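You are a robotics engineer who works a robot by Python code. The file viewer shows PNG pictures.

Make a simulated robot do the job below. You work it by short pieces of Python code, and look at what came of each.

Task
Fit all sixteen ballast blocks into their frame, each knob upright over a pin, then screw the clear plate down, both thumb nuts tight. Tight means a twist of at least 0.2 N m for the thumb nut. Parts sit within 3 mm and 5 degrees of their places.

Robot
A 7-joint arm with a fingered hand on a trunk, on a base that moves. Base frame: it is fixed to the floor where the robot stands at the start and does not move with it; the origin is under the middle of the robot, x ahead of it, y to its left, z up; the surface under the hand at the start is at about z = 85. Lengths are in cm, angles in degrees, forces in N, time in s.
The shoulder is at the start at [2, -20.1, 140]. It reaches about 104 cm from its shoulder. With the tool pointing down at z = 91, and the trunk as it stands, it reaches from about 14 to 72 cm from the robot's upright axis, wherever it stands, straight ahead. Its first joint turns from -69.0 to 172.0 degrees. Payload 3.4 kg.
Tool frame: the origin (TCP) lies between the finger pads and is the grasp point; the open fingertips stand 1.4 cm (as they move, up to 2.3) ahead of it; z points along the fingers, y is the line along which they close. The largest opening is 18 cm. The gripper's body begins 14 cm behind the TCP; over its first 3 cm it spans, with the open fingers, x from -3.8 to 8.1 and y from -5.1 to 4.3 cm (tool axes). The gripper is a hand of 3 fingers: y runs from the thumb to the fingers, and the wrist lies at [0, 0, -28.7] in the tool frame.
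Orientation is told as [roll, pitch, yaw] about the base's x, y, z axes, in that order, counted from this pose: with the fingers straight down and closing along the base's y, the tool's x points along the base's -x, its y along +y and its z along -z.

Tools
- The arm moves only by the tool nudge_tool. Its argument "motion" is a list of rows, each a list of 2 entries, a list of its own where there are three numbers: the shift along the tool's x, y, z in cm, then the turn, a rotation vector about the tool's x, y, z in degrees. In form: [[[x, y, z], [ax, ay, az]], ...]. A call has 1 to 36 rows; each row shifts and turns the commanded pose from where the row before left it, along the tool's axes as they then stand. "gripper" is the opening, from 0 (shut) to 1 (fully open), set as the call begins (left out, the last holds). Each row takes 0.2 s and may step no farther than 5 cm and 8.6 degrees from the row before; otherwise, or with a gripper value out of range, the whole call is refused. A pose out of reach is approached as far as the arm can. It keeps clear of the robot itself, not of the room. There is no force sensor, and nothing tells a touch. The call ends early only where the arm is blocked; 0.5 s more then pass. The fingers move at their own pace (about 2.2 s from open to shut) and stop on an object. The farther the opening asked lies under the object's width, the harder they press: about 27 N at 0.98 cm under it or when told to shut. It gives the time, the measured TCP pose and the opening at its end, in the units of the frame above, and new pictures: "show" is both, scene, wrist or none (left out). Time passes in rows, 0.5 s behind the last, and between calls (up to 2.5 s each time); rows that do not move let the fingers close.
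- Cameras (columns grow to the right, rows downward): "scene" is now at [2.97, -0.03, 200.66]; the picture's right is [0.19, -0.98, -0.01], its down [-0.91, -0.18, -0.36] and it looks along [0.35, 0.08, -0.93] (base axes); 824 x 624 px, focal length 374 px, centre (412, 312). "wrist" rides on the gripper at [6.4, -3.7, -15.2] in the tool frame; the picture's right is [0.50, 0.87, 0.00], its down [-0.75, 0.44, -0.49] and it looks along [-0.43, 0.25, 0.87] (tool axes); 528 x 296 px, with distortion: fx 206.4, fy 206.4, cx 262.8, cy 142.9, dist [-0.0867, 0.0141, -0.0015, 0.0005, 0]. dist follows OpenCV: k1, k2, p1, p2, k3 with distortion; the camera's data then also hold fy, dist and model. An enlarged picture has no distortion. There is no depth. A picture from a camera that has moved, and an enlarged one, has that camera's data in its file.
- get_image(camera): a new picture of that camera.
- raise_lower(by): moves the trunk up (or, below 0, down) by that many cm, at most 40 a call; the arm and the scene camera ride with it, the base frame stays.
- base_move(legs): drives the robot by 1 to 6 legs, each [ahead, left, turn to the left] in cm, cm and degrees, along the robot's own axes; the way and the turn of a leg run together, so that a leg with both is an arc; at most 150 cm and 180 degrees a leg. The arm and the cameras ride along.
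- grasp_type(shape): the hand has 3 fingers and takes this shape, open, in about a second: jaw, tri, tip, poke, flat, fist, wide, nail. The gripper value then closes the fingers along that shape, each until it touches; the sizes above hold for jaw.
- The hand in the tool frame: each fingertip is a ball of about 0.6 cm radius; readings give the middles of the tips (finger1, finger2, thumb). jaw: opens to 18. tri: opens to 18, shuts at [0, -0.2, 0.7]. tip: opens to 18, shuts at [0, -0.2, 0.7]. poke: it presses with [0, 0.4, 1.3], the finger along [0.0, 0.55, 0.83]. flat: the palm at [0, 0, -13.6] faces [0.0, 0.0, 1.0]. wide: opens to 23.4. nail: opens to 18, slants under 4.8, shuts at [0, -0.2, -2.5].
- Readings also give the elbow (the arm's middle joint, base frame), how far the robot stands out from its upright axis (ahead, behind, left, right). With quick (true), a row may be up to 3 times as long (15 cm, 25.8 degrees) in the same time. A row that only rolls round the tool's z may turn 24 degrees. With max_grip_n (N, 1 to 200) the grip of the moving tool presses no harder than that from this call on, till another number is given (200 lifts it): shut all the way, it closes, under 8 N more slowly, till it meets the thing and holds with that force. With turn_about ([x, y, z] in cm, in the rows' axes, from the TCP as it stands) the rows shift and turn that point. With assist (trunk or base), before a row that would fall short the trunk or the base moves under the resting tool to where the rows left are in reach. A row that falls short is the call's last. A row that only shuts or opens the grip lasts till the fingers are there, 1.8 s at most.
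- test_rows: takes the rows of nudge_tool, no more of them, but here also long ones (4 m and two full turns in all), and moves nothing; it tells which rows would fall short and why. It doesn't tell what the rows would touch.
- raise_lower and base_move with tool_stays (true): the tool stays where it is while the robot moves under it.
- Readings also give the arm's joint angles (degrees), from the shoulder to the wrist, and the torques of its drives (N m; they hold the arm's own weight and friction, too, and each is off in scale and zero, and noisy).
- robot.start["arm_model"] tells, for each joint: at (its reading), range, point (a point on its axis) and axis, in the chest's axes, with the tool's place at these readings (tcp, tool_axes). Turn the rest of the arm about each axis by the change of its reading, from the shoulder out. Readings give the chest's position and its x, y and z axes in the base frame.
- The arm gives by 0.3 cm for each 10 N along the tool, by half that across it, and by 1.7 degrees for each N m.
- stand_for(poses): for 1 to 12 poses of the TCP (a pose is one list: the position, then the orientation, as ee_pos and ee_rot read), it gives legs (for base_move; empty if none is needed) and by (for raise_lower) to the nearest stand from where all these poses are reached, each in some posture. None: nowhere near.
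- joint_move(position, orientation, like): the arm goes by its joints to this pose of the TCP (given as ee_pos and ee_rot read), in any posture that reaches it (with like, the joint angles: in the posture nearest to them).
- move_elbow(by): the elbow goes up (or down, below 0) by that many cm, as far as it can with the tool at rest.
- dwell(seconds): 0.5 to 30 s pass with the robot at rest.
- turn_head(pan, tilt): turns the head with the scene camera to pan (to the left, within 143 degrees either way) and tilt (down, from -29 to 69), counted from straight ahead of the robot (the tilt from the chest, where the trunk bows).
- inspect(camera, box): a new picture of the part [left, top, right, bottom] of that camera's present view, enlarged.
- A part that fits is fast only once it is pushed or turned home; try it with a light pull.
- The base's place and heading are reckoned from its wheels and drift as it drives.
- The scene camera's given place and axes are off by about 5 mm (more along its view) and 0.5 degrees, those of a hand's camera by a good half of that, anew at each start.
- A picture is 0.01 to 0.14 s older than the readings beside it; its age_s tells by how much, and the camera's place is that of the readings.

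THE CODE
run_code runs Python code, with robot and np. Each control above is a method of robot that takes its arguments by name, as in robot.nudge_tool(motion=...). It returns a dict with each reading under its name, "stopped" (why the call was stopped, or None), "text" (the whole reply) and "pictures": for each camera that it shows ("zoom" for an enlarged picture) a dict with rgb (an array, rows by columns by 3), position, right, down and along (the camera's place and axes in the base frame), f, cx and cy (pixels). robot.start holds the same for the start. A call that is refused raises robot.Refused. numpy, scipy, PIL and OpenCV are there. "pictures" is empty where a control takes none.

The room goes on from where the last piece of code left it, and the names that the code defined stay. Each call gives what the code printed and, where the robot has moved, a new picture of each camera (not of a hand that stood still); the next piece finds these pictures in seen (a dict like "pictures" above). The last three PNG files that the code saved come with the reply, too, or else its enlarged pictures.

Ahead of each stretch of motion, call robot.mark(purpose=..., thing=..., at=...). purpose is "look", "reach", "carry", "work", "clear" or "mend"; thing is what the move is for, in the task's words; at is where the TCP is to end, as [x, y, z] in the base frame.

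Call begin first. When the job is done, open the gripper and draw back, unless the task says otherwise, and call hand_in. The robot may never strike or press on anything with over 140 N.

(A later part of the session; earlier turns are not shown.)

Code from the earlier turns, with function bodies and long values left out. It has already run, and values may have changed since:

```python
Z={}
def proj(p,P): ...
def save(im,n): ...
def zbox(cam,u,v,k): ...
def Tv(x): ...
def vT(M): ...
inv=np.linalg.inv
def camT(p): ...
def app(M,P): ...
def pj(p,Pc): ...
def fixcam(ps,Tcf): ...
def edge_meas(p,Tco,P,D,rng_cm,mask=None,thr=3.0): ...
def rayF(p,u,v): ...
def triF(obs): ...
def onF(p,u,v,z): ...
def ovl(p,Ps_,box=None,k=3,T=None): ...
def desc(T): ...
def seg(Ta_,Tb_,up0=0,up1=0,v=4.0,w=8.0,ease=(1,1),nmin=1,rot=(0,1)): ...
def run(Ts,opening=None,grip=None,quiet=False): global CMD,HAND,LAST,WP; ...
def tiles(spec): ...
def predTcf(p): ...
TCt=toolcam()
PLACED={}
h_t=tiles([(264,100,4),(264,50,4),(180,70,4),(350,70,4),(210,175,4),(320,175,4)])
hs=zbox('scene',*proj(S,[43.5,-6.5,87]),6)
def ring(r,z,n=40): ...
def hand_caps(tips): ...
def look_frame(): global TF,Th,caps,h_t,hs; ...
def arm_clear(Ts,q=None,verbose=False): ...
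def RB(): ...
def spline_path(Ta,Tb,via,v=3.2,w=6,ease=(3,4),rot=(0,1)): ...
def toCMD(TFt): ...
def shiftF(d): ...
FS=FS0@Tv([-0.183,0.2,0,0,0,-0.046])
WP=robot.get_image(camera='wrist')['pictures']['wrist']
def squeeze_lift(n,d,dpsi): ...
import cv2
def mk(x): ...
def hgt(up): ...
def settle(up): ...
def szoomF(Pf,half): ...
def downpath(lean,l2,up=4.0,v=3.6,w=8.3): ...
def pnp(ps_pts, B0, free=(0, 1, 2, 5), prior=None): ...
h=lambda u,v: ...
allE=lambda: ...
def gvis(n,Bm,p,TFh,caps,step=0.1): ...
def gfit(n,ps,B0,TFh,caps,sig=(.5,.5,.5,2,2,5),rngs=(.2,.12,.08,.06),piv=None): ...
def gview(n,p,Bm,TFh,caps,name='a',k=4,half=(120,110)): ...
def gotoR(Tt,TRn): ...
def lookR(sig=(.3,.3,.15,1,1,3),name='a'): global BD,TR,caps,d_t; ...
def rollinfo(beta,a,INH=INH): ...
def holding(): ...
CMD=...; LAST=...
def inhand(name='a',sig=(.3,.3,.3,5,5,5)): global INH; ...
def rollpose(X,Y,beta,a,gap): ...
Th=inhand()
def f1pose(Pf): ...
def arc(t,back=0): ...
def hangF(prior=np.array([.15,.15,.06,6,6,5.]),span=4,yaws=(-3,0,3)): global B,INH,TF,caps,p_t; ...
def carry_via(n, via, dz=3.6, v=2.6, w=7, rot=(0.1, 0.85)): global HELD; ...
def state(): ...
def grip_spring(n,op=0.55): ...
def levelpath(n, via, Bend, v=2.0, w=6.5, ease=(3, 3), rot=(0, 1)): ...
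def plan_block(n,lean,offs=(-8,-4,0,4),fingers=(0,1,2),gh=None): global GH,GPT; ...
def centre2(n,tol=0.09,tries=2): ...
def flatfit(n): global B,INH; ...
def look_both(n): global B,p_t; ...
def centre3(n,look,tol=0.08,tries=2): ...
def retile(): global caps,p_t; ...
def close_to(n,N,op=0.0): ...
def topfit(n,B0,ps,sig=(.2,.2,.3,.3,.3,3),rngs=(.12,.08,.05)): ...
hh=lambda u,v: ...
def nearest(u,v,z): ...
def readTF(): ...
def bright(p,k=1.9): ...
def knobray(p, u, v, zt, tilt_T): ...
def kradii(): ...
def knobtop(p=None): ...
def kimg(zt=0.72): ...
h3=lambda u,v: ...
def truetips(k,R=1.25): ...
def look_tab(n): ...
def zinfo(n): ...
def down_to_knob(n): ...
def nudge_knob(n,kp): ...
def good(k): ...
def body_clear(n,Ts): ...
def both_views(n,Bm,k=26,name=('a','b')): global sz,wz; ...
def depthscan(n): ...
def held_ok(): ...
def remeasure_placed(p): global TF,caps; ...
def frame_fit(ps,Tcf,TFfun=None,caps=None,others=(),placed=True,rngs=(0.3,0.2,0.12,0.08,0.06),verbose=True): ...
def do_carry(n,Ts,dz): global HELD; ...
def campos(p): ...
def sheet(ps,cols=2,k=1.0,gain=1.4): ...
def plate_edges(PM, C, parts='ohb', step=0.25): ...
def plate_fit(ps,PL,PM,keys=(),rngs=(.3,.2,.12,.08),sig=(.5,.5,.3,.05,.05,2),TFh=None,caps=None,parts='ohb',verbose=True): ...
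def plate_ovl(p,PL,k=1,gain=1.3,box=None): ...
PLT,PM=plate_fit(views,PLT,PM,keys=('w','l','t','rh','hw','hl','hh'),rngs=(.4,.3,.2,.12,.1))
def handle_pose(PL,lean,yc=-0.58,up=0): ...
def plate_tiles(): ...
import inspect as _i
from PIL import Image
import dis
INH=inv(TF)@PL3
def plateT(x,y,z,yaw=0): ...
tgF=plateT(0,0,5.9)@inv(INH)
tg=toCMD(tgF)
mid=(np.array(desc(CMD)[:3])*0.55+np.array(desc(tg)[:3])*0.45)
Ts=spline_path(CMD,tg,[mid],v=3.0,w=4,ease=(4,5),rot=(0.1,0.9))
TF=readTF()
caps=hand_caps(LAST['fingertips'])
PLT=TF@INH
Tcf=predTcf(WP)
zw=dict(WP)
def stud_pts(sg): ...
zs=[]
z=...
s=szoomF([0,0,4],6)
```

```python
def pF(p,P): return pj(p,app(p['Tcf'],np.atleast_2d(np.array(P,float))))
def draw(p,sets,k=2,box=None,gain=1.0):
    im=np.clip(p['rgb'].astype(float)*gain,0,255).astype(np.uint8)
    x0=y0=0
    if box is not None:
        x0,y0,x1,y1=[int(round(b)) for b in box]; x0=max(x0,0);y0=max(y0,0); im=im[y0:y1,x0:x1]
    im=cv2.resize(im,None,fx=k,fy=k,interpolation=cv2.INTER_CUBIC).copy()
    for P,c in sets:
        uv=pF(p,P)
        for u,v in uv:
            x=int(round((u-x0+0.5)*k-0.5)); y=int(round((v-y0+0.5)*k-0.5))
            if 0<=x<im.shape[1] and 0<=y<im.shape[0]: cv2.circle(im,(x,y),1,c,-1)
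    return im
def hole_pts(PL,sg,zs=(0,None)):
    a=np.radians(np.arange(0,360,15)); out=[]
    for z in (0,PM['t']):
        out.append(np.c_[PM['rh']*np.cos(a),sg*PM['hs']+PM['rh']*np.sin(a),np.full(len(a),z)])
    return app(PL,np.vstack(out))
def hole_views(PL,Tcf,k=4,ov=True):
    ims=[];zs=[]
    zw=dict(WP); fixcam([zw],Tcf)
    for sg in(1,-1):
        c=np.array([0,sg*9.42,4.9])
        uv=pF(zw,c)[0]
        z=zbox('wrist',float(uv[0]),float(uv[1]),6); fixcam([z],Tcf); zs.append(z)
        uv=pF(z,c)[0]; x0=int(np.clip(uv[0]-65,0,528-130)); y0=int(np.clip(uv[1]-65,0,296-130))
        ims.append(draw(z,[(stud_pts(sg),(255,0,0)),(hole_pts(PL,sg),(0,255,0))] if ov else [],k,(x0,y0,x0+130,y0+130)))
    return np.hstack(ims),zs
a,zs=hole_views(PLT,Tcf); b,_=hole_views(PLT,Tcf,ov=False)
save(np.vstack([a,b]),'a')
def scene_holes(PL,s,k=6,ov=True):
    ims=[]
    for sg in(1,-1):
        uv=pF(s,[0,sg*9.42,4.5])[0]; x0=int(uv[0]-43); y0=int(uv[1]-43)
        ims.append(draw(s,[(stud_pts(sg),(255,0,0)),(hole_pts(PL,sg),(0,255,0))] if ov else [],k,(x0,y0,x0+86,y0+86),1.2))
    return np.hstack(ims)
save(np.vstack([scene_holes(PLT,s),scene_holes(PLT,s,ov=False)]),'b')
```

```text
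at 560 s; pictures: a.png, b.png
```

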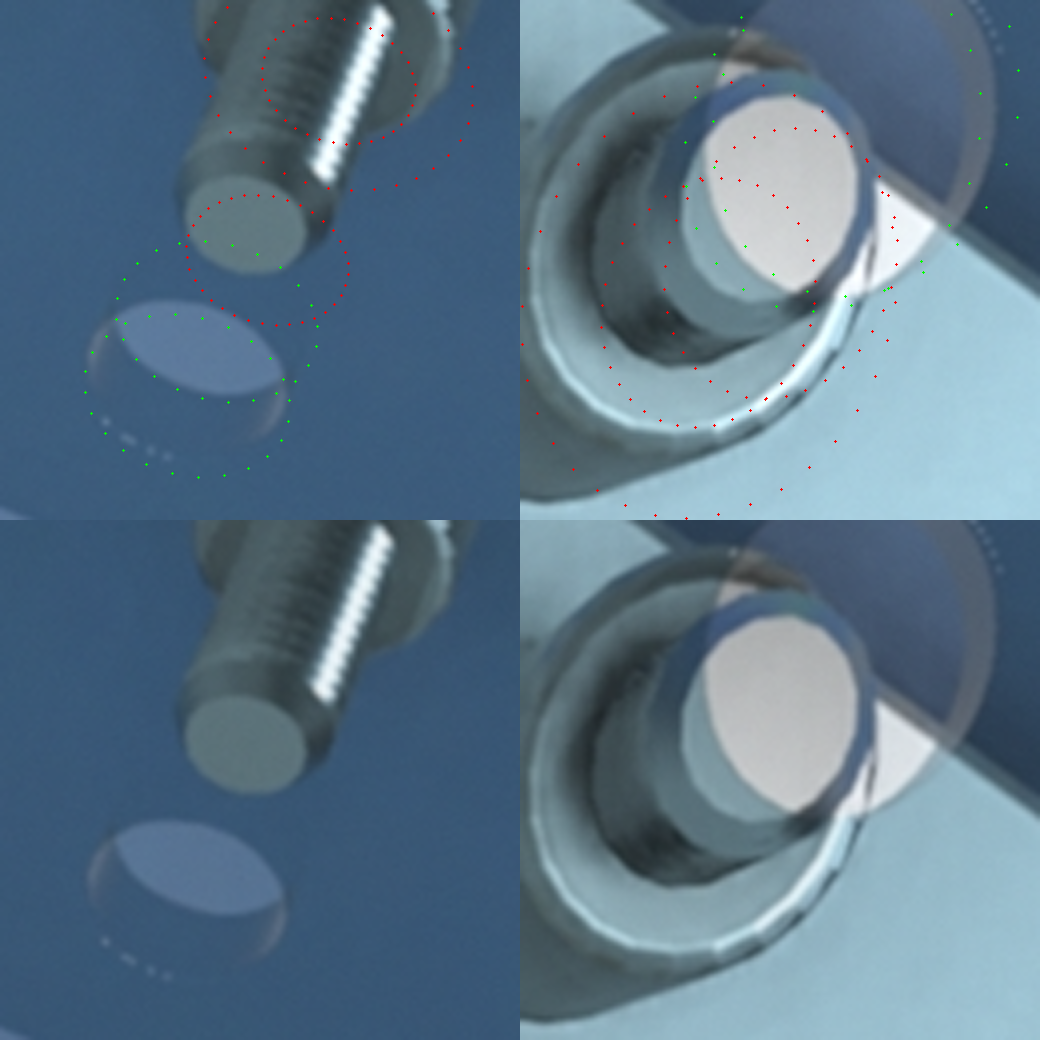

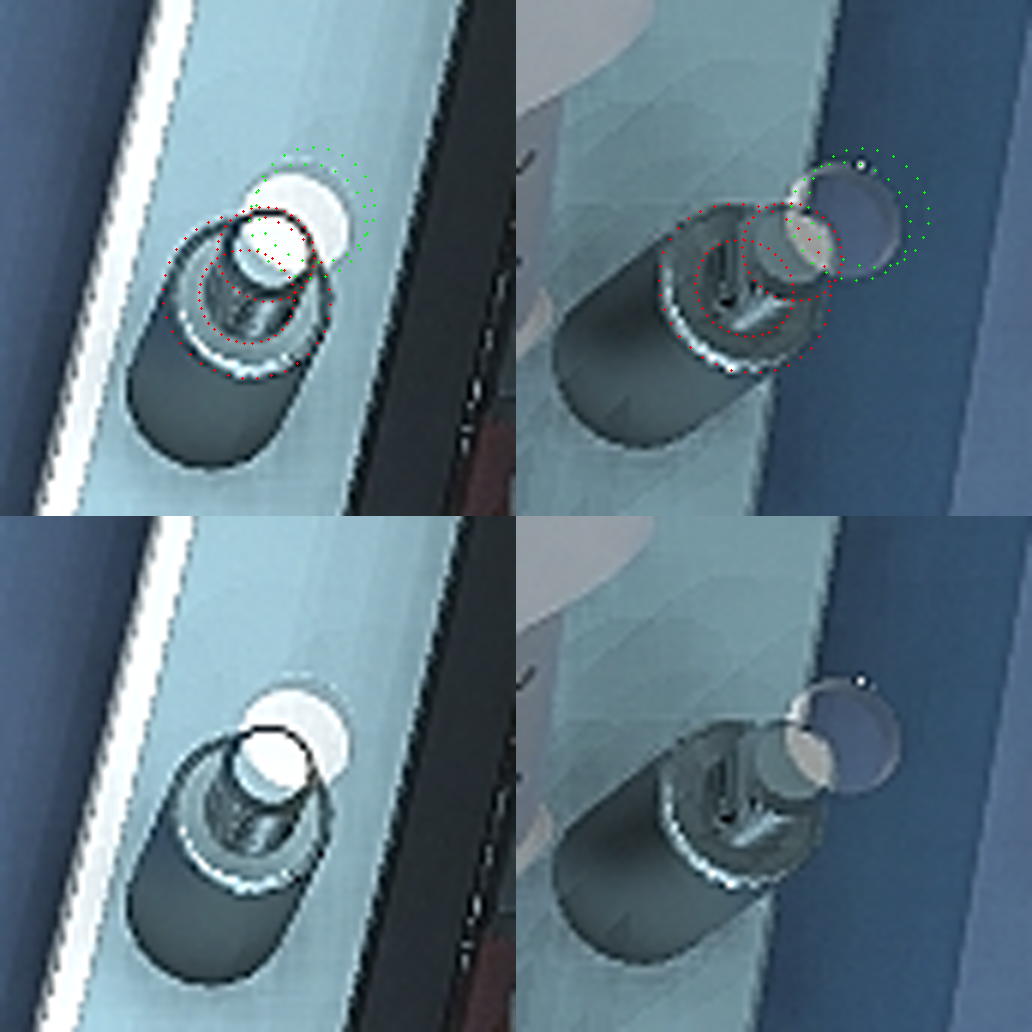

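```python
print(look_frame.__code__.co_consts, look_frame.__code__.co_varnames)
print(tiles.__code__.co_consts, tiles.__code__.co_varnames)
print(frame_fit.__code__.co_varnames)
dis.dis(look_frame)
```

```text
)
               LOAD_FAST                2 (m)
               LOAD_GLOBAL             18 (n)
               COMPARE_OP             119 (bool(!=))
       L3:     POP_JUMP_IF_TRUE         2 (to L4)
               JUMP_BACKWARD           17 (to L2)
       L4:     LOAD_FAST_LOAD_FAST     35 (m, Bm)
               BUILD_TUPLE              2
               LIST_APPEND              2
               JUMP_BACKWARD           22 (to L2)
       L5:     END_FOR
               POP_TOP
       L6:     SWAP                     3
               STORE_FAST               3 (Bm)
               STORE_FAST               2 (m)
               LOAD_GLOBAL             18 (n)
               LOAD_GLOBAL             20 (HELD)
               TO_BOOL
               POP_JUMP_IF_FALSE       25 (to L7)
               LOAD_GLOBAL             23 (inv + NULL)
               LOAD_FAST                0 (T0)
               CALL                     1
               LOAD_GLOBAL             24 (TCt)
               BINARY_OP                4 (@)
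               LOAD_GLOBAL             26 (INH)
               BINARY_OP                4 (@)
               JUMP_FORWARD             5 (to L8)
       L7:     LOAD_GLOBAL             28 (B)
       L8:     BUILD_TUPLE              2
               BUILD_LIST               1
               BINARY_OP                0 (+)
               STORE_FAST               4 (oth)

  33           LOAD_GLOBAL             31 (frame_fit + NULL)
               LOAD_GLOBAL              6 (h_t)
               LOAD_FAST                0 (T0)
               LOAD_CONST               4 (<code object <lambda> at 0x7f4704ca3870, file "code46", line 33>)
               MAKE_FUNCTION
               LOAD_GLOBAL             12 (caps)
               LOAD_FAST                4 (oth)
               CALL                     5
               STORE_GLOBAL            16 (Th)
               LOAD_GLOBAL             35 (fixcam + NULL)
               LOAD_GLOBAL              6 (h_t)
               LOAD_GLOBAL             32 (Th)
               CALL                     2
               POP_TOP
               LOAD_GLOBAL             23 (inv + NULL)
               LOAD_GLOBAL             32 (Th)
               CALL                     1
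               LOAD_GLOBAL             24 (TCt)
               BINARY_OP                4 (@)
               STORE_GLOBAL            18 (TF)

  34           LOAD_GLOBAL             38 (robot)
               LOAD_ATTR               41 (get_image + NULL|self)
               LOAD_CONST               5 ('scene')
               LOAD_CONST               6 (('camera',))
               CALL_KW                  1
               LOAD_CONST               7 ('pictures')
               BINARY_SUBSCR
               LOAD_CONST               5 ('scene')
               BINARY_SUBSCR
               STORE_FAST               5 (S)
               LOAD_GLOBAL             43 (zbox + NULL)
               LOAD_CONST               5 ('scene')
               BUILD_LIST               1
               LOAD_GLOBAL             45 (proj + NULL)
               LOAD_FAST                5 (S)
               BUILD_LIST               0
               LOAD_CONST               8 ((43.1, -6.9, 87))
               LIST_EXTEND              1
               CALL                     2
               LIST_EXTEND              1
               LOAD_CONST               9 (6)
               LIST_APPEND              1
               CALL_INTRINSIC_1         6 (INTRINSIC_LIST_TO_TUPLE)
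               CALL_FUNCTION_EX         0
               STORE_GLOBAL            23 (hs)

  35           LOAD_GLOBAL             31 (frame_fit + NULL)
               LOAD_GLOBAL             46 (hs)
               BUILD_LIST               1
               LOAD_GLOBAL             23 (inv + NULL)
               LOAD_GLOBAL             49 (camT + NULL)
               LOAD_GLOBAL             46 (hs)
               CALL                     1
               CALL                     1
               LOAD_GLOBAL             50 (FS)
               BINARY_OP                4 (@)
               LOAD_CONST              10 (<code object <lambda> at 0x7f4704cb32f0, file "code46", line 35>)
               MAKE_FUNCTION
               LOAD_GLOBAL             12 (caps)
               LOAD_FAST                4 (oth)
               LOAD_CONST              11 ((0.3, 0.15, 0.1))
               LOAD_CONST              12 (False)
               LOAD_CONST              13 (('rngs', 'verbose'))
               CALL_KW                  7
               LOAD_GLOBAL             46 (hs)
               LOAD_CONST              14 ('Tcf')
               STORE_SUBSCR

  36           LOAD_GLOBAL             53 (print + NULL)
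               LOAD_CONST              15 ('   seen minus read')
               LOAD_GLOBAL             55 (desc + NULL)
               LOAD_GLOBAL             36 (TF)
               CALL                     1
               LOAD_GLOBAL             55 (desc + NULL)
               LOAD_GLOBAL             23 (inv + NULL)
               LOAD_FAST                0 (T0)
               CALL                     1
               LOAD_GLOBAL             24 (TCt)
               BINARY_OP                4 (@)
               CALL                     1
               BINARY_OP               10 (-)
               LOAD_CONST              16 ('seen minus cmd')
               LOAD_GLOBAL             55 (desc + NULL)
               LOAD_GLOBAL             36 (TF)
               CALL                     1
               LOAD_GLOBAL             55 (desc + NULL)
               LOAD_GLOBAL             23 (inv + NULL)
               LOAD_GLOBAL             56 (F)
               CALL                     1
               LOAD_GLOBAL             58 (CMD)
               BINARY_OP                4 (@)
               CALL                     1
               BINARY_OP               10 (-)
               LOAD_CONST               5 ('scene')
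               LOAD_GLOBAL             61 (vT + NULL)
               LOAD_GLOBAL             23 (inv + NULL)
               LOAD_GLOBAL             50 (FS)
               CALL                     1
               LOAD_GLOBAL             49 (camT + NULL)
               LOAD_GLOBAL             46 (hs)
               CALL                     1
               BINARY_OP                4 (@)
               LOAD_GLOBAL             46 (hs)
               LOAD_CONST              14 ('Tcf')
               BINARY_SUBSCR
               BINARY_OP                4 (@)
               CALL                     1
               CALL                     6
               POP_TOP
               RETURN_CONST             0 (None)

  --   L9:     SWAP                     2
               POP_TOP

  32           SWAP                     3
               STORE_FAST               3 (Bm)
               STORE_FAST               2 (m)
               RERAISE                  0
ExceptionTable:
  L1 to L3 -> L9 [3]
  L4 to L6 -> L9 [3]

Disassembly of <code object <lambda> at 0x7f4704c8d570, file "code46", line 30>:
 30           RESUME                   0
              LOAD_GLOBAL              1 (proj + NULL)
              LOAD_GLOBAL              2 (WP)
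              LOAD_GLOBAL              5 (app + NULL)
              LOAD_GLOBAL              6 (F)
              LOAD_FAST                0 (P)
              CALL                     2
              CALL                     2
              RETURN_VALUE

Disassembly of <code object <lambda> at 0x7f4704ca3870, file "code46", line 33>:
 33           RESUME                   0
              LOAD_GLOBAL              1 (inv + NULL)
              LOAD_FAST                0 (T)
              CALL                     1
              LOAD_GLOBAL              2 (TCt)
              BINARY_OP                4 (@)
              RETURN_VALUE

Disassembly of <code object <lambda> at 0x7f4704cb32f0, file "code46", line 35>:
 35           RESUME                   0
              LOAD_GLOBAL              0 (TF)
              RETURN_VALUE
at 560 s; pictures: none, as the robot has not moved
```

```python
from scipy.optimize import least_squares
def look_all(verbose=True):
    global TF,h_t,hs,caps,Th
    T0=predTcf(WP)
    zw=dict(WP); fixcam([zw],T0)
    h_t=[]
    for P in ([5,5,1],[5,-5,1],[-5,5,1],[-5,-5,1],[0,0,1],[0,9,3],[0,-9,3]):
        uv=pF(zw,P)[0]
        if -20<uv[0]<548 and -20<uv[1]<316: h_t.append(zbox('wrist',float(np.clip(uv[0],0,527)),float(np.clip(uv[1],0,295)),3.5))
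    caps=hand_caps(LAST['fingertips'])
    Th=frame_fit(h_t,T0,lambda T: inv(T)@TCt,caps,list(PLACED.items()),verbose=verbose)
    fixcam(h_t,Th); TF=inv(Th)@TCt
    hs=szoomF([0,0,2],6)
    hs['Tcf']=frame_fit([hs],hs['Tcf'],lambda T:TF,caps,list(PLACED.items()),rngs=(0.3,0.15,0.1),verbose=False)
    if verbose: print('TF',desc(TF),'seen-read',desc(TF)-desc(inv(T0)@TCt),'scene',vT(inv(FS)@camT(hs)@hs['Tcf']))
look_all()
PLT=TF@INH
pts=[]
zw=dict(WP); fixcam([zw],Th)
for P in ([5,9,0],[5,-9,0],[-5,9,0],[-5,-9,0],[0,0,2],[0,9.42,0],[0,-9.42,0],[7,0,0],[-7,0,0]):
    uv=pF(zw,app(PLT,np.array(P,float)))[0]
    pts.append(zbox('wrist',float(np.clip(uv[0],0,527)),float(np.clip(uv[1],0,295)),4))
fixcam(pts,Th)
PL4,_=plate_fit(pts,PLT,PM,TFh=TF,caps=caps,sig=(0.5,0.5,0.3,3,3,3))
print(np.round(inv(TF)@PL4,3))
a,zs=hole_views(PL4,Th)
save(np.vstack([a,cv2.resize(scene_holes(PL4,hs),(1040,520))]),'a')
```

```text
frame fit: {2.0: 0, 1.0: 345, 0.7: 1133, 0.5: 537} med 0.28
TF [-0.811 -0.066  8.183 89.805  0.21  -3.613] seen-read [-0.165  0.153  0.056  0.038  0.026  0.108] scene [-0.003  0.004  0.003  0.001 -0.003  0.015]
   plate fit [(65, 18), (35, 16), (73, 18), (40, 15), (90, 0), (81, 18), (48, 25), (27, 0), (41, 0)] inl 0.69 pose [ 0.003 -0.091  5.709] 0.06 tilt [-0.45 -0.  ]
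[[-0.004 -1.    -0.004  0.032]
 [-0.998  0.005 -0.055 -0.657]
 [ 0.055  0.004 -0.998  2.521]
 [ 0.     0.     0.     1.   ]]
at 560 s; pictures: a.png
```

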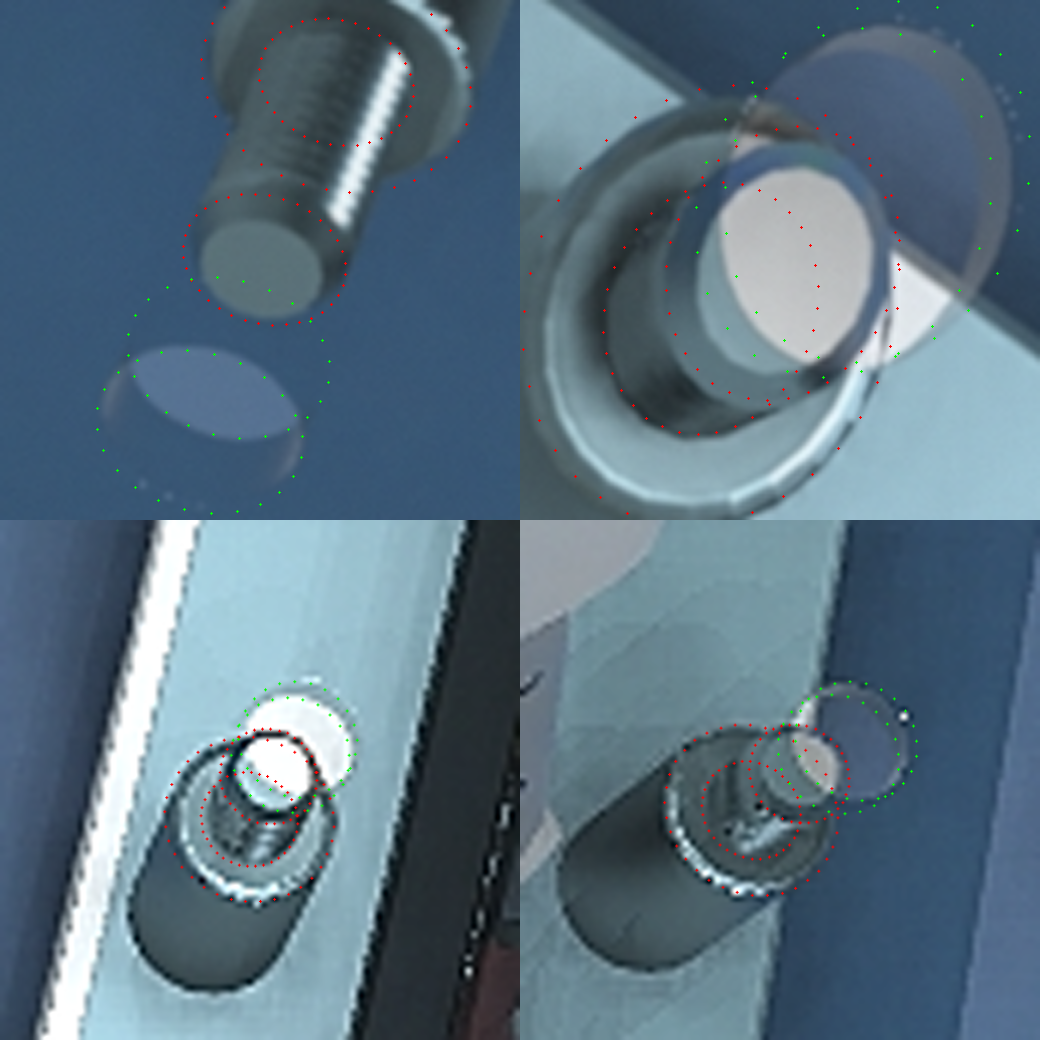

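```python
INH=inv(TF)@PL4
tg=toCMD(plateT(0,0,5.08)@inv(INH))
print(desc(tg)-desc(CMD))
Ts=seg(CMD,tg,v=0.3,w=1,ease=(1,2))
run(Ts)
def look_plate(show=True):
    global PL4,INH,PLT
    look_all()
    PLT=TF@INH
    pts=[]
    zw=dict(WP); fixcam([zw],Th)
    for P in ([5,9,0],[5,-9,0],[-5,9,0],[-5,-9,0],[0,0,2],[0,9.42,0],[0,-9.42,0],[7,0,0],[-7,0,0]):
        uv=pF(zw,app(PLT,np.array(P,float)))[0]
        pts.append(zbox('wrist',float(np.clip(uv[0],0,527)),float(np.clip(uv[1],0,295)),4))
    fixcam(pts,Th)
    PL4,_=plate_fit(pts,PLT,PM,TFh=TF,caps=caps,sig=(0.5,0.5,0.3,3,3,3))
    print('in hand change',vT(inv(INH)@inv(TF)@PL4))
    a,zs=hole_views(PL4,Th)
    save(np.vstack([a,cv2.resize(scene_holes(PL4,hs),(1040,520))]),'a')
PM['rh']=0.455
look_plate()
```

```text
[ 0.021  0.093 -0.622 -0.06  -0.005  0.446]
t 561.3 open 1.51 cmd [42.5   -5.671 93.309 89.888  0.348 -3.623] hand-cmd [ 0.042 -0.196 -0.071  0.141 -0.067 -0.063]
   q [60.4, 58.4, -87.0, 129.4, -119.9, 81.8, 76.7] tq [13.1, 4.27, 7.55, 3.84, 0.71, -0.19, 0.09] tips [[0.4, 0.47, 0.65], [-0.27, 0.47, 0.67], [-0.04, -1.85, 0.64]] trunk 4.0
   frame fit: {2.0: 0, 1.0: 340, 0.7: 1157, 0.5: 556} med 0.31
TF [-0.849  0.05   7.541 89.816  0.213 -3.582] seen-read [-0.032  0.098  0.124 -0.005 -0.02   0.051] scene [ 0.001 -0.005  0.003  0.001 -0.003  0.016]
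   plate fit [(64, 18), (34, 14), (73, 18), (38, 14), (92, 0), (81, 18), (47, 24), (27, 0), (42, 0)] inl 0.66 pose [-0.039  0.003  5.067] -0.05 tilt [-0.54 -0.14]
in hand change [-0.004 -0.022  0.001  0.138 -0.12  -0.119]
at 561 s; pictures: scene, wrist, a.png
```

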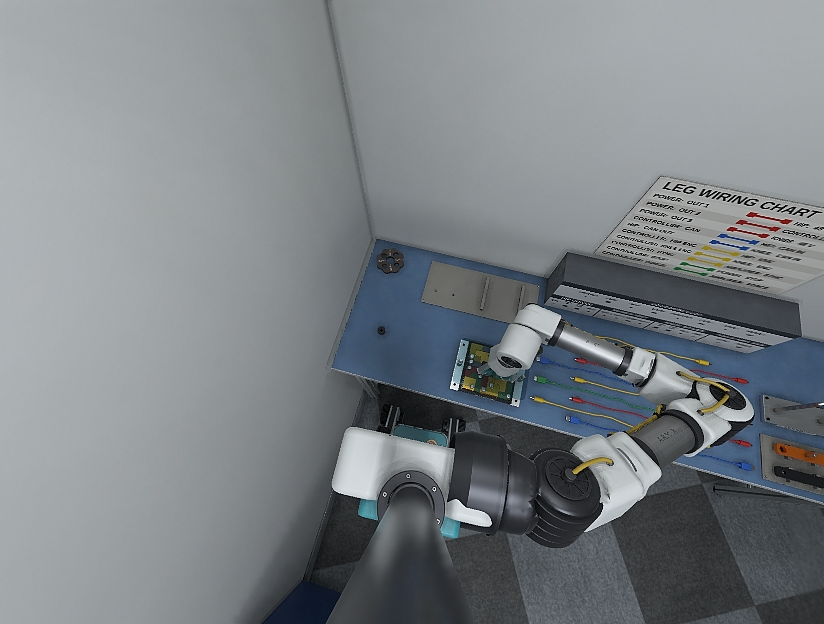

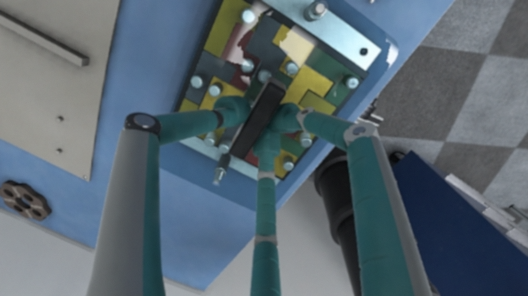

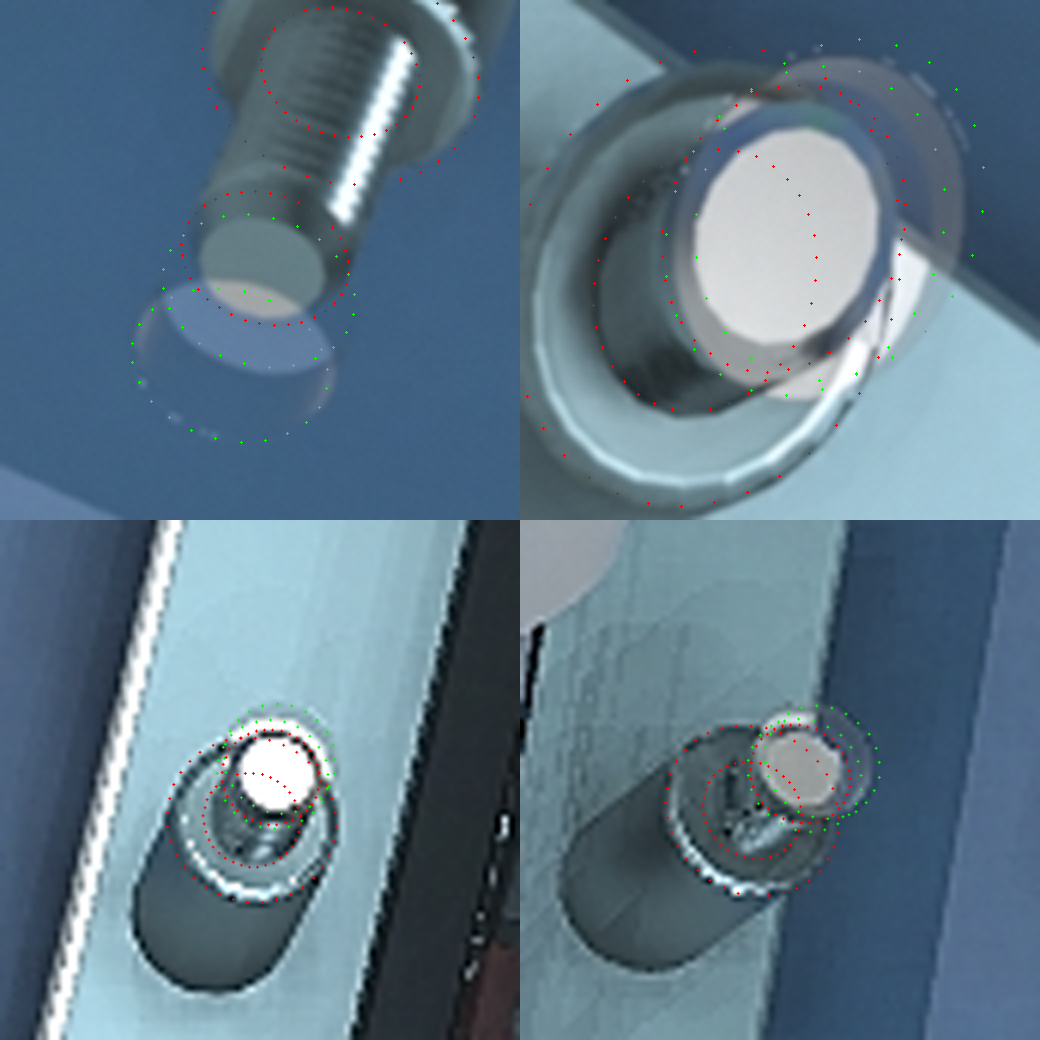

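```python
INH=inv(TF)@PL4
tg=shiftF([0.035,0.0,-0.75])
run(seg(CMD,tg,v=0.22,w=1,ease=(1,1)))
look_plate()
```

```text
t 562.7 open 1.51 cmd [42.535 -5.671 92.559 89.888  0.348 -3.623] hand-cmd [ 0.04  -0.069  0.029  0.058 -0.024 -0.188]
   q [59.7, 58.1, -87.3, 128.7, -120.8, 81.2, 76.6] tq [12.96, 3.99, 7.42, 3.76, 0.78, -0.12, 0.09] tips [[0.4, 0.47, 0.65], [-0.27, 0.47, 0.67], [-0.04, -1.85, 0.64]] trunk 4.0
   frame fit: {2.0: 0, 1.0: 310, 0.7: 1047, 0.5: 546} med 0.27
TF [-0.833  0.103  6.79  89.81   0.248 -3.612] seen-read [-0.049  0.024  0.024  0.072 -0.028  0.146] scene [ 0.003  0.004  0.003  0.001 -0.003  0.02 ]
   plate fit [(57, 10), (33, 14), (65, 10), (36, 12), (89, 0), (72, 9), (48, 24), (27, 0), (42, 0)] inl 0.66 pose [-0.019  0.06   4.309] -0.06 tilt [-0.55 -0.13]
in hand change [ 0.003  0.003 -0.008 -0.049  0.014 -0.011]
at 563 s; pictures: scene, wrist, a.png
```

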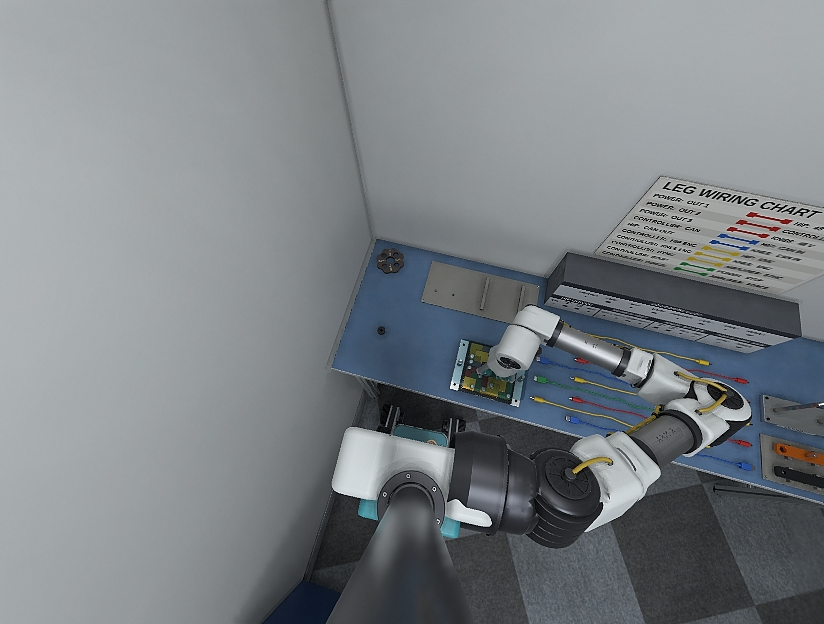

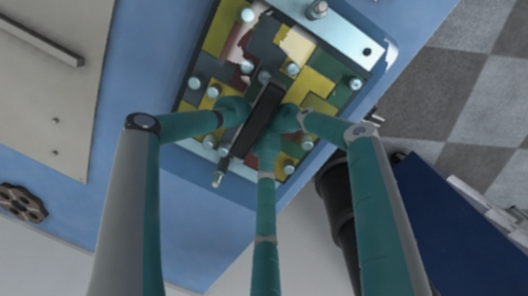

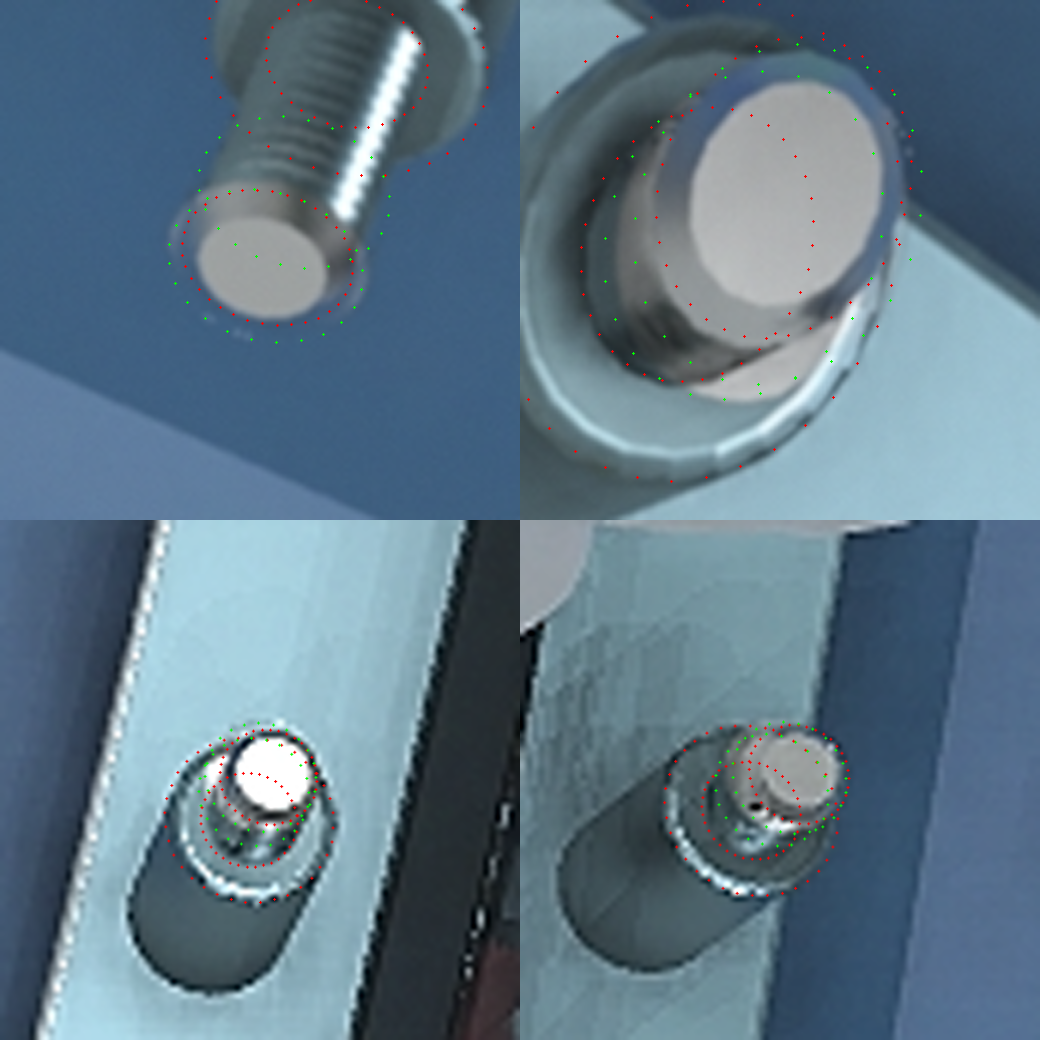

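```python
INH=inv(TF)@PL4
tg=shiftF([0.01,-0.06,-0.96])
run(seg(CMD,tg,v=0.3,w=1,ease=(1,2)))
look_plate()
```

```text
t 564.1 open 1.46 cmd [42.546 -5.731 91.599 89.888  0.348 -3.623] hand-cmd [ 0.093 -0.111  0.039  0.048  0.038  0.097]
   q [58.8, 58.0, -87.6, 127.8, -121.7, 80.2, 76.2] tq [12.51, 5.69, 6.95, 3.76, 0.59, -0.03, 0.02] tips [[0.4, 0.47, 0.65], [-0.27, 0.47, 0.67], [-0.04, -1.85, 0.64]] trunk 4.0
   frame fit: {2.0: 0, 1.0: 274, 0.7: 948, 0.5: 486} med 0.26
TF [-0.809  0.029  5.851 89.787  0.294 -3.436] seen-read [-0.089  0.053  0.034  0.06  -0.046  0.037] scene [ 0.004  0.002  0.002  0.    -0.003  0.013]
   plate fit [(63, 18), (33, 14), (70, 17), (37, 13), (93, 0), (75, 15), (44, 21), (28, 0), (43, 0)] inl 0.62 pose [-0.006 -0.005  3.369] 0.08 tilt [-0.08  0.09]
in hand change [-0.002  0.007  0.003 -0.26   0.298  0.168]
at 564 s; pictures: scene, wrist, a.png
```

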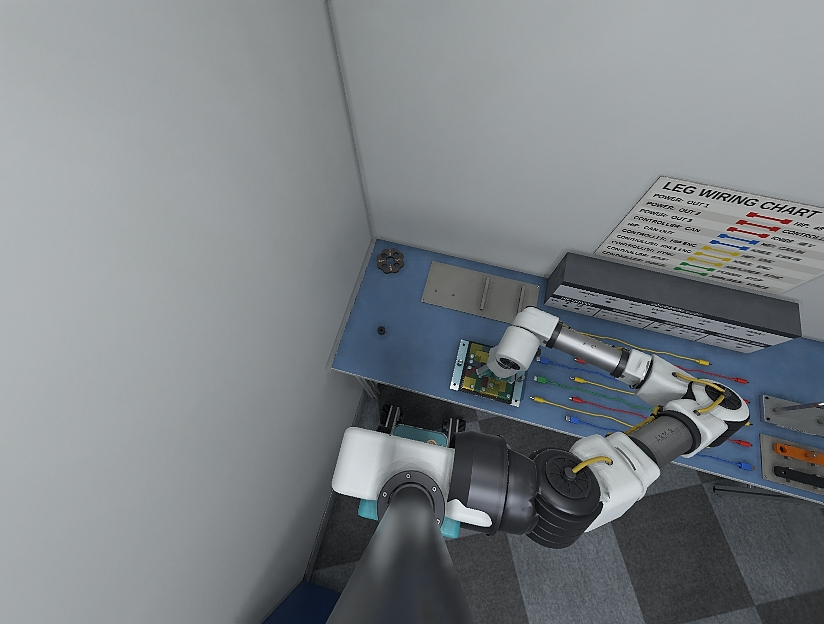

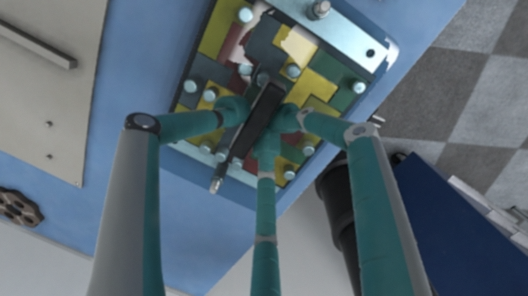

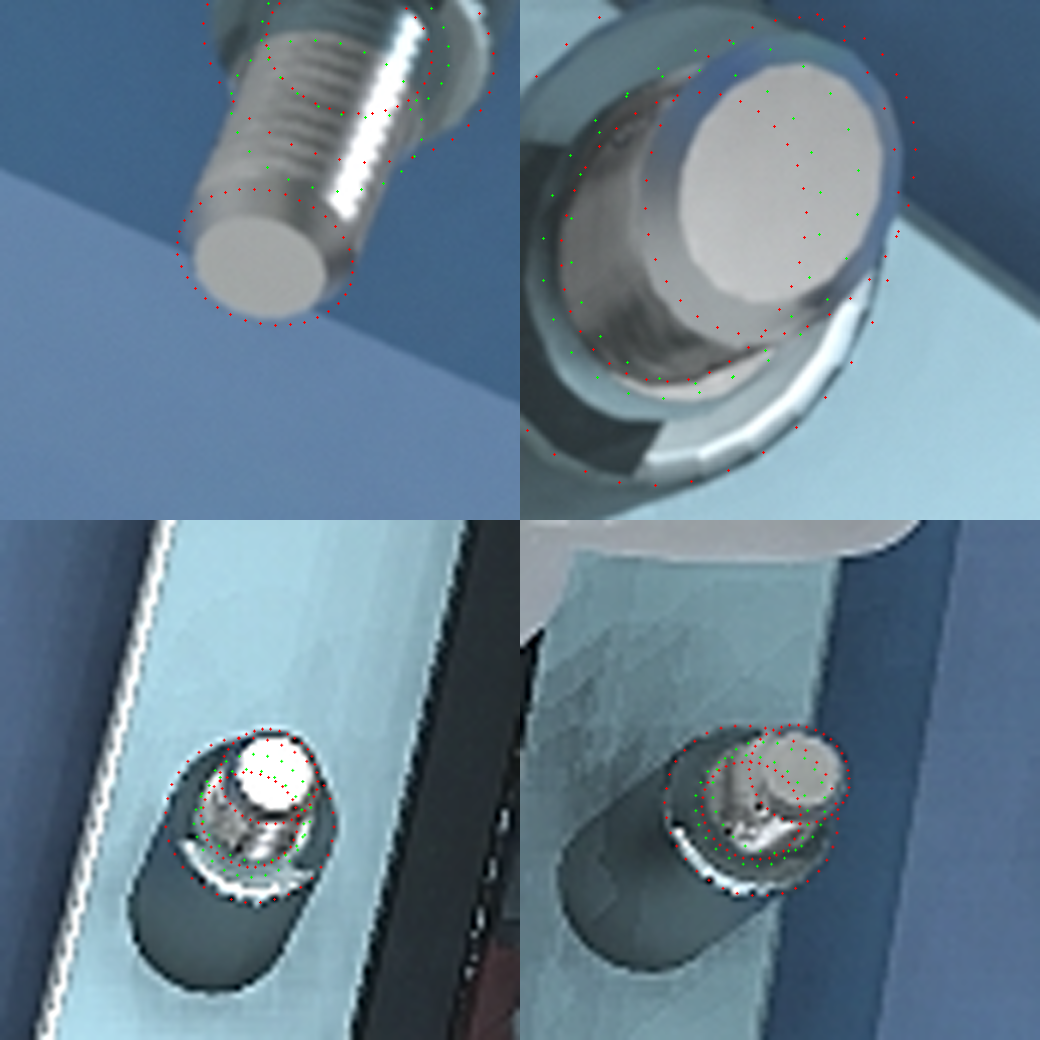

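```python
Z['plate_seated']=h_t
zw=dict(WP); fixcam([zw],Th)
uv=pF(zw,[0,9.42,4.4])[0]; zl=zbox('wrist',float(uv[0]),float(uv[1]),6); fixcam([zl],Th); Z['studL_w']=zl
ims=[]
for k in ['nutL_a','nutL_b','nutL_c','nutL_d','nutL_s','back_nutL','nutR_s','back_nutR']:
    p=Z[k]
    if isinstance(p,list): p=p[0]
    c=[4.6,36,-0.2] if 'L' in k else [12.3,-8,-0.2]
    uv=pF(p,c)[0]; Pc=app(p['Tcf'],np.array(c,float)); h=int(p['f']*2.4/np.linalg.norm(Pc))
    print(k,uv,h,np.round(inv(p['Tcf'])[:3,3],1))
    x0=int(max(uv[0]-h,0));y0=int(max(uv[1]-h,0))
    im=p['rgb'][y0:y0+2*h,x0:x0+2*h]
    im=(255*(im/255.)**0.6).astype(np.uint8)
    ims.append(cv2.resize(im,(330,330),interpolation=cv2.INTER_CUBIC))
save(np.vstack([np.hstack(ims[:4]),np.hstack(ims[4:])]),'a')
```

```text
nutL_a [237.51  127.731] 147 [ 7.  36.  18.4]
nutL_b [246.25  133.457] 142 [ 6.4 34.2 19.4]
nutL_c [228.769 230.369] 37 [-4.5 -3.7 22.2]
nutL_d [207.721 171.426] 108 [13.7 28.6 19.2]
nutL_s [412.967 314.753] 118 [-29.8  14.8 114.1]
back_nutL [411.96  312.403] 28 [-48.7  15.7 114.1]
nutR_s [408.469 314.03 ] 115 [-29.8  14.8 114.1]
back_nutR [410.945 312.8  ] 27 [-48.7  15.7 114.1]
at 564 s; pictures: a.png
```

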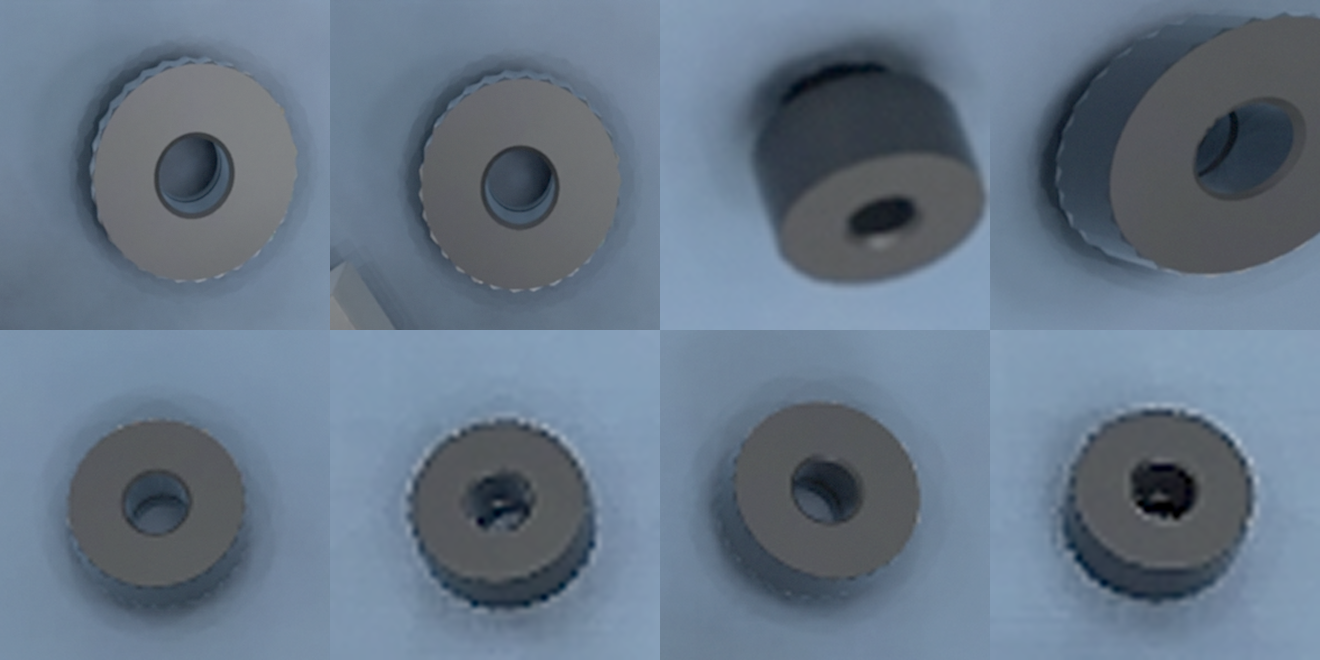

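```python
NM=dict(R=1.27,h=1.9,hb=0.45,rb=0.85,rc=0.5,rh=0.41)
def circ(r,z,a0=0,a1=360,st=8):
    a=np.radians(np.arange(a0,a1,st))
    return np.c_[r*np.cos(a),r*np.sin(a),np.full(len(a),z)],np.c_[-np.sin(a),np.cos(a),np.zeros(len(a))]
def nut_edges(NM,C,parts='tcsb'):
    # nut coords: origin at underside centre ; C camera in nut coords
    Ps=[];Ds=[];tag=[]
    az=np.degrees(np.arctan2(C[1],C[0])); d=np.hypot(C[0],C[1])
    if 't' in parts:
        P,D=circ(NM['R'],NM['h']); Ps.append(P);Ds.append(D);tag+=['t']*len(P)
    if 'c' in parts:
        P,D=circ(NM['rc'],NM['h'],st=15); Ps.append(P);Ds.append(D);tag+=['c']*len(P)
    if d>NM['R']*1.5:
        be=np.degrees(np.arccos(NM['R']/d))
        if 's' in parts:
            for sg in(1,-1):
                a=np.radians(az+sg*be); zz=np.linspace(NM['hb']+0.1,NM['h']-0.1,6)
                Ps.append(np.c_[np.full(6,NM['R']*np.cos(a)),np.full(6,NM['R']*np.sin(a)),zz]);Ds.append(np.tile([0,0,1.],(6,1)));tag+=['s']*6
        if 'b' in parts:
            a=np.radians(az+np.linspace(-1,1,17)*(be-8))
            Ps.append(np.c_[NM['R']*np.cos(a),NM['R']*np.sin(a),np.full(17,NM['hb'])]);Ds.append(np.c_[-np.sin(a),np.cos(a),np.zeros(17)]);tag+=['b']*17
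        if 'u' in parts:
            a=np.radians(az+np.linspace(-1,1,13)*60)
            Ps.append(np.c_[NM['rb']*np.cos(a),NM['rb']*np.sin(a),np.zeros(13)]);Ds.append(np.c_[-np.sin(a),np.cos(a),np.zeros(13)]);tag+=['u']*13
    return np.vstack(Ps),np.vstack(Ds),np.array(tag)
# hand-picked top centres
def tile_uv(k,x,y):
    p=Z[k]; p=p[0] if isinstance(p,list) else p
    c=[4.6,36,-0.2] if 'L' in k else [12.3,-8,-0.2]
    uv=pF(p,c)[0]; Pc=app(p['Tcf'],np.array(c,float)); h=int(p['f']*2.4/np.linalg.norm(Pc))
    x0=int(max(uv[0]-h,0));y0=int(max(uv[1]-h,0))
    hh=min(2*h,p['rgb'].shape[0]-y0); ww=min(2*h,p['rgb'].shape[1]-x0)
    return p,x0+(x+0.5)*ww/330-0.5,y0+(y+0.5)*hh/330-0.5
obs=[tile_uv('nutL_a',195,175),tile_uv('nutL_b',190,186),tile_uv('nutL_c',222,219),tile_uv('nutL_d',260,148),tile_uv('nutL_s',156,173),tile_uv('back_nutL',171,171)]
print(triF(obs))
for o in obs: print(onF(*o,1.0))
obsR=[tile_uv('nutR_s',167,160),tile_uv('back_nutR',172,160)]
print(triF(obsR))
for o in obsR: print(onF(*o,1.0))
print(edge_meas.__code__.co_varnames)
```

```text
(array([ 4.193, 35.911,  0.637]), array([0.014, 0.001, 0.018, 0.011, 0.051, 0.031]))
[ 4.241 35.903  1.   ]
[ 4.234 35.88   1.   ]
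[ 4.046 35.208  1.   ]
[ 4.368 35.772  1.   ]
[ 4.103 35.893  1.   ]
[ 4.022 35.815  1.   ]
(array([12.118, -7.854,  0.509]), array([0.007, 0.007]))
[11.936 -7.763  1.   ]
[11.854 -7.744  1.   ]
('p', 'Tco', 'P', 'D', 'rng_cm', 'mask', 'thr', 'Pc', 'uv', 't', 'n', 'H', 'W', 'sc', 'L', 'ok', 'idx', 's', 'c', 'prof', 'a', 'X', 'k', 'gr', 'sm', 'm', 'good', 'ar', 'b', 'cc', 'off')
at 564 s; pictures: none, as the robot has not moved
```

```python
NM.update(h=1.45,hb=0.35)
p=Z['nutL_d']; p=p[0] if isinstance(p,list) else p
NT=Tv(np.array([4.193,35.911,-0.81,0,0,0]))
C=app(inv(p['Tcf']@NT),np.zeros(3))
P,D,tag=nut_edges(NM,C)
r=edge_meas(p,p['Tcf']@NT,P,D,0.15)
print([ (type(x),getattr(x,'shape',None)) for x in r]); print([x[:3] for x in r])
dis.dis(plate_fit.__code__.co_consts[[i for i,c in enumerate(plate_fit.__code__.co_consts) if hasattr(c,'co_name') and c.co_name=='fun'][0]]) if False else None
ims=[]
for k in ['nutL_a','nutL_c','nutL_d','nutL_s']:
    p=Z[k]; p=p[0] if isinstance(p,list) else p
    C=app(inv(p['Tcf']@NT),np.zeros(3)); P,D,tag=nut_edges(NM,C,'tcsbu')
    uv=pF(p,[4.19,35.9,0])[0]; h=int(p['f']*2.3/np.linalg.norm(C))
    q=dict(p); q['rgb']=(255*(p['rgb']/255.)**0.6).astype(np.uint8)
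    im=draw(q,[(app(NT,P),(255,0,0))],max(1,round(260/h)),(uv[0]-h,uv[1]-h,uv[0]+h,uv[1]+h))
    ims.append(cv2.resize(im,(520,520)))
save(np.vstack([np.hstack(ims[:2]),np.hstack(ims[2:])]),'a')
```

```text
[(<class 'numpy.ndarray'>, (98,)), (<class 'numpy.ndarray'>, (98, 2)), (<class 'numpy.ndarray'>, (98, 2))]
[array([0, 1, 2]), array([[179.122, 199.109],
       [182.298, 208.706],
       [187.142, 217.314]]), array([[-0.971,  0.238],
       [-0.912,  0.41 ],
       [-0.819,  0.573]])]
at 564 s; pictures: a.png
```

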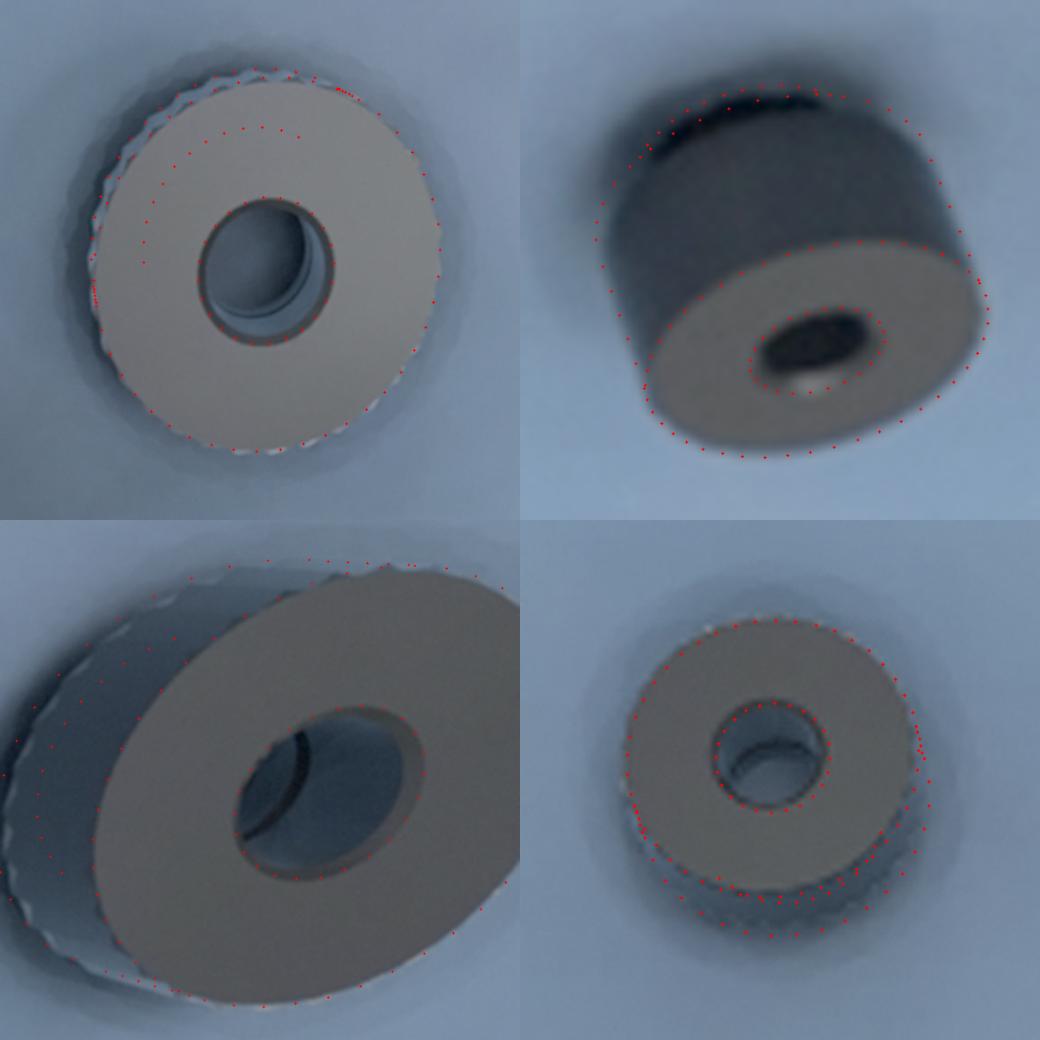

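```python
NM.update(R=1.25,h=1.45,hb=0.45,rb=0.88)
from scipy.ndimage import map_coordinates
p=Z['studL_w']; C=app(inv(p['Tcf']),np.zeros(3)); d=C[:2]-np.array([0,9.42]); az=np.arctan2(d[1],d[0])
zz=np.arange(3.75,4.75,0.004); g=p['rgb'].astype(float).mean(2)
for da in(-15,0,15,30):
    a=az+np.radians(da)
    uv=pF(p,np.c_[np.full(len(zz),0.39*np.cos(a)),np.full(len(zz),9.42+0.39*np.sin(a)),zz])
    pr=map_coordinates(g,[uv[:,1],uv[:,0]],order=3); pr=pr-np.polyval(np.polyfit(zz,pr,3),zz)
    per=np.arange(0.06,0.3,0.002); amp=[abs(np.sum(pr*np.hanning(len(zz))*np.exp(2j*np.pi*zz/t))) for t in per]
    print(da,per[np.argmax(amp)],max(amp))
save(cv2.resize(p['rgb'][60:230,180:350],None,fx=5,fy=5,interpolation=cv2.INTER_CUBIC),'a')
sR=szoomF([12.1,-7.85,0.3],6); sL=szoomF([4.2,35.9,0.3],6)
NR=np.array([12.09,-7.84]); NL=np.array([4.19,35.91])
ims=[]
for s,c in((sR,NR),(sL,NL)):
    NT=Tv(np.r_[c,-0.81,0,0,0]); C=app(inv(s['Tcf']@NT),np.zeros(3)); P,D,tag=nut_edges(NM,C)
    uv=pF(s,[c[0],c[1],0.3])[0]
    ims.append(draw(s,[(app(NT,P),(255,0,0))],5,(uv[0]-50,uv[1]-50,uv[0]+50,uv[1]+50),1.6)[:500,:500])
save(np.hstack(ims),'b')
```

```text
-15 0.12400000000000005 309.798617487341
0 0.12600000000000006 718.9527491646999
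15 0.12600000000000006 566.1027593214551
30 0.12600000000000006 178.6173289128221
at 564 s; pictures: a.png, b.png
```

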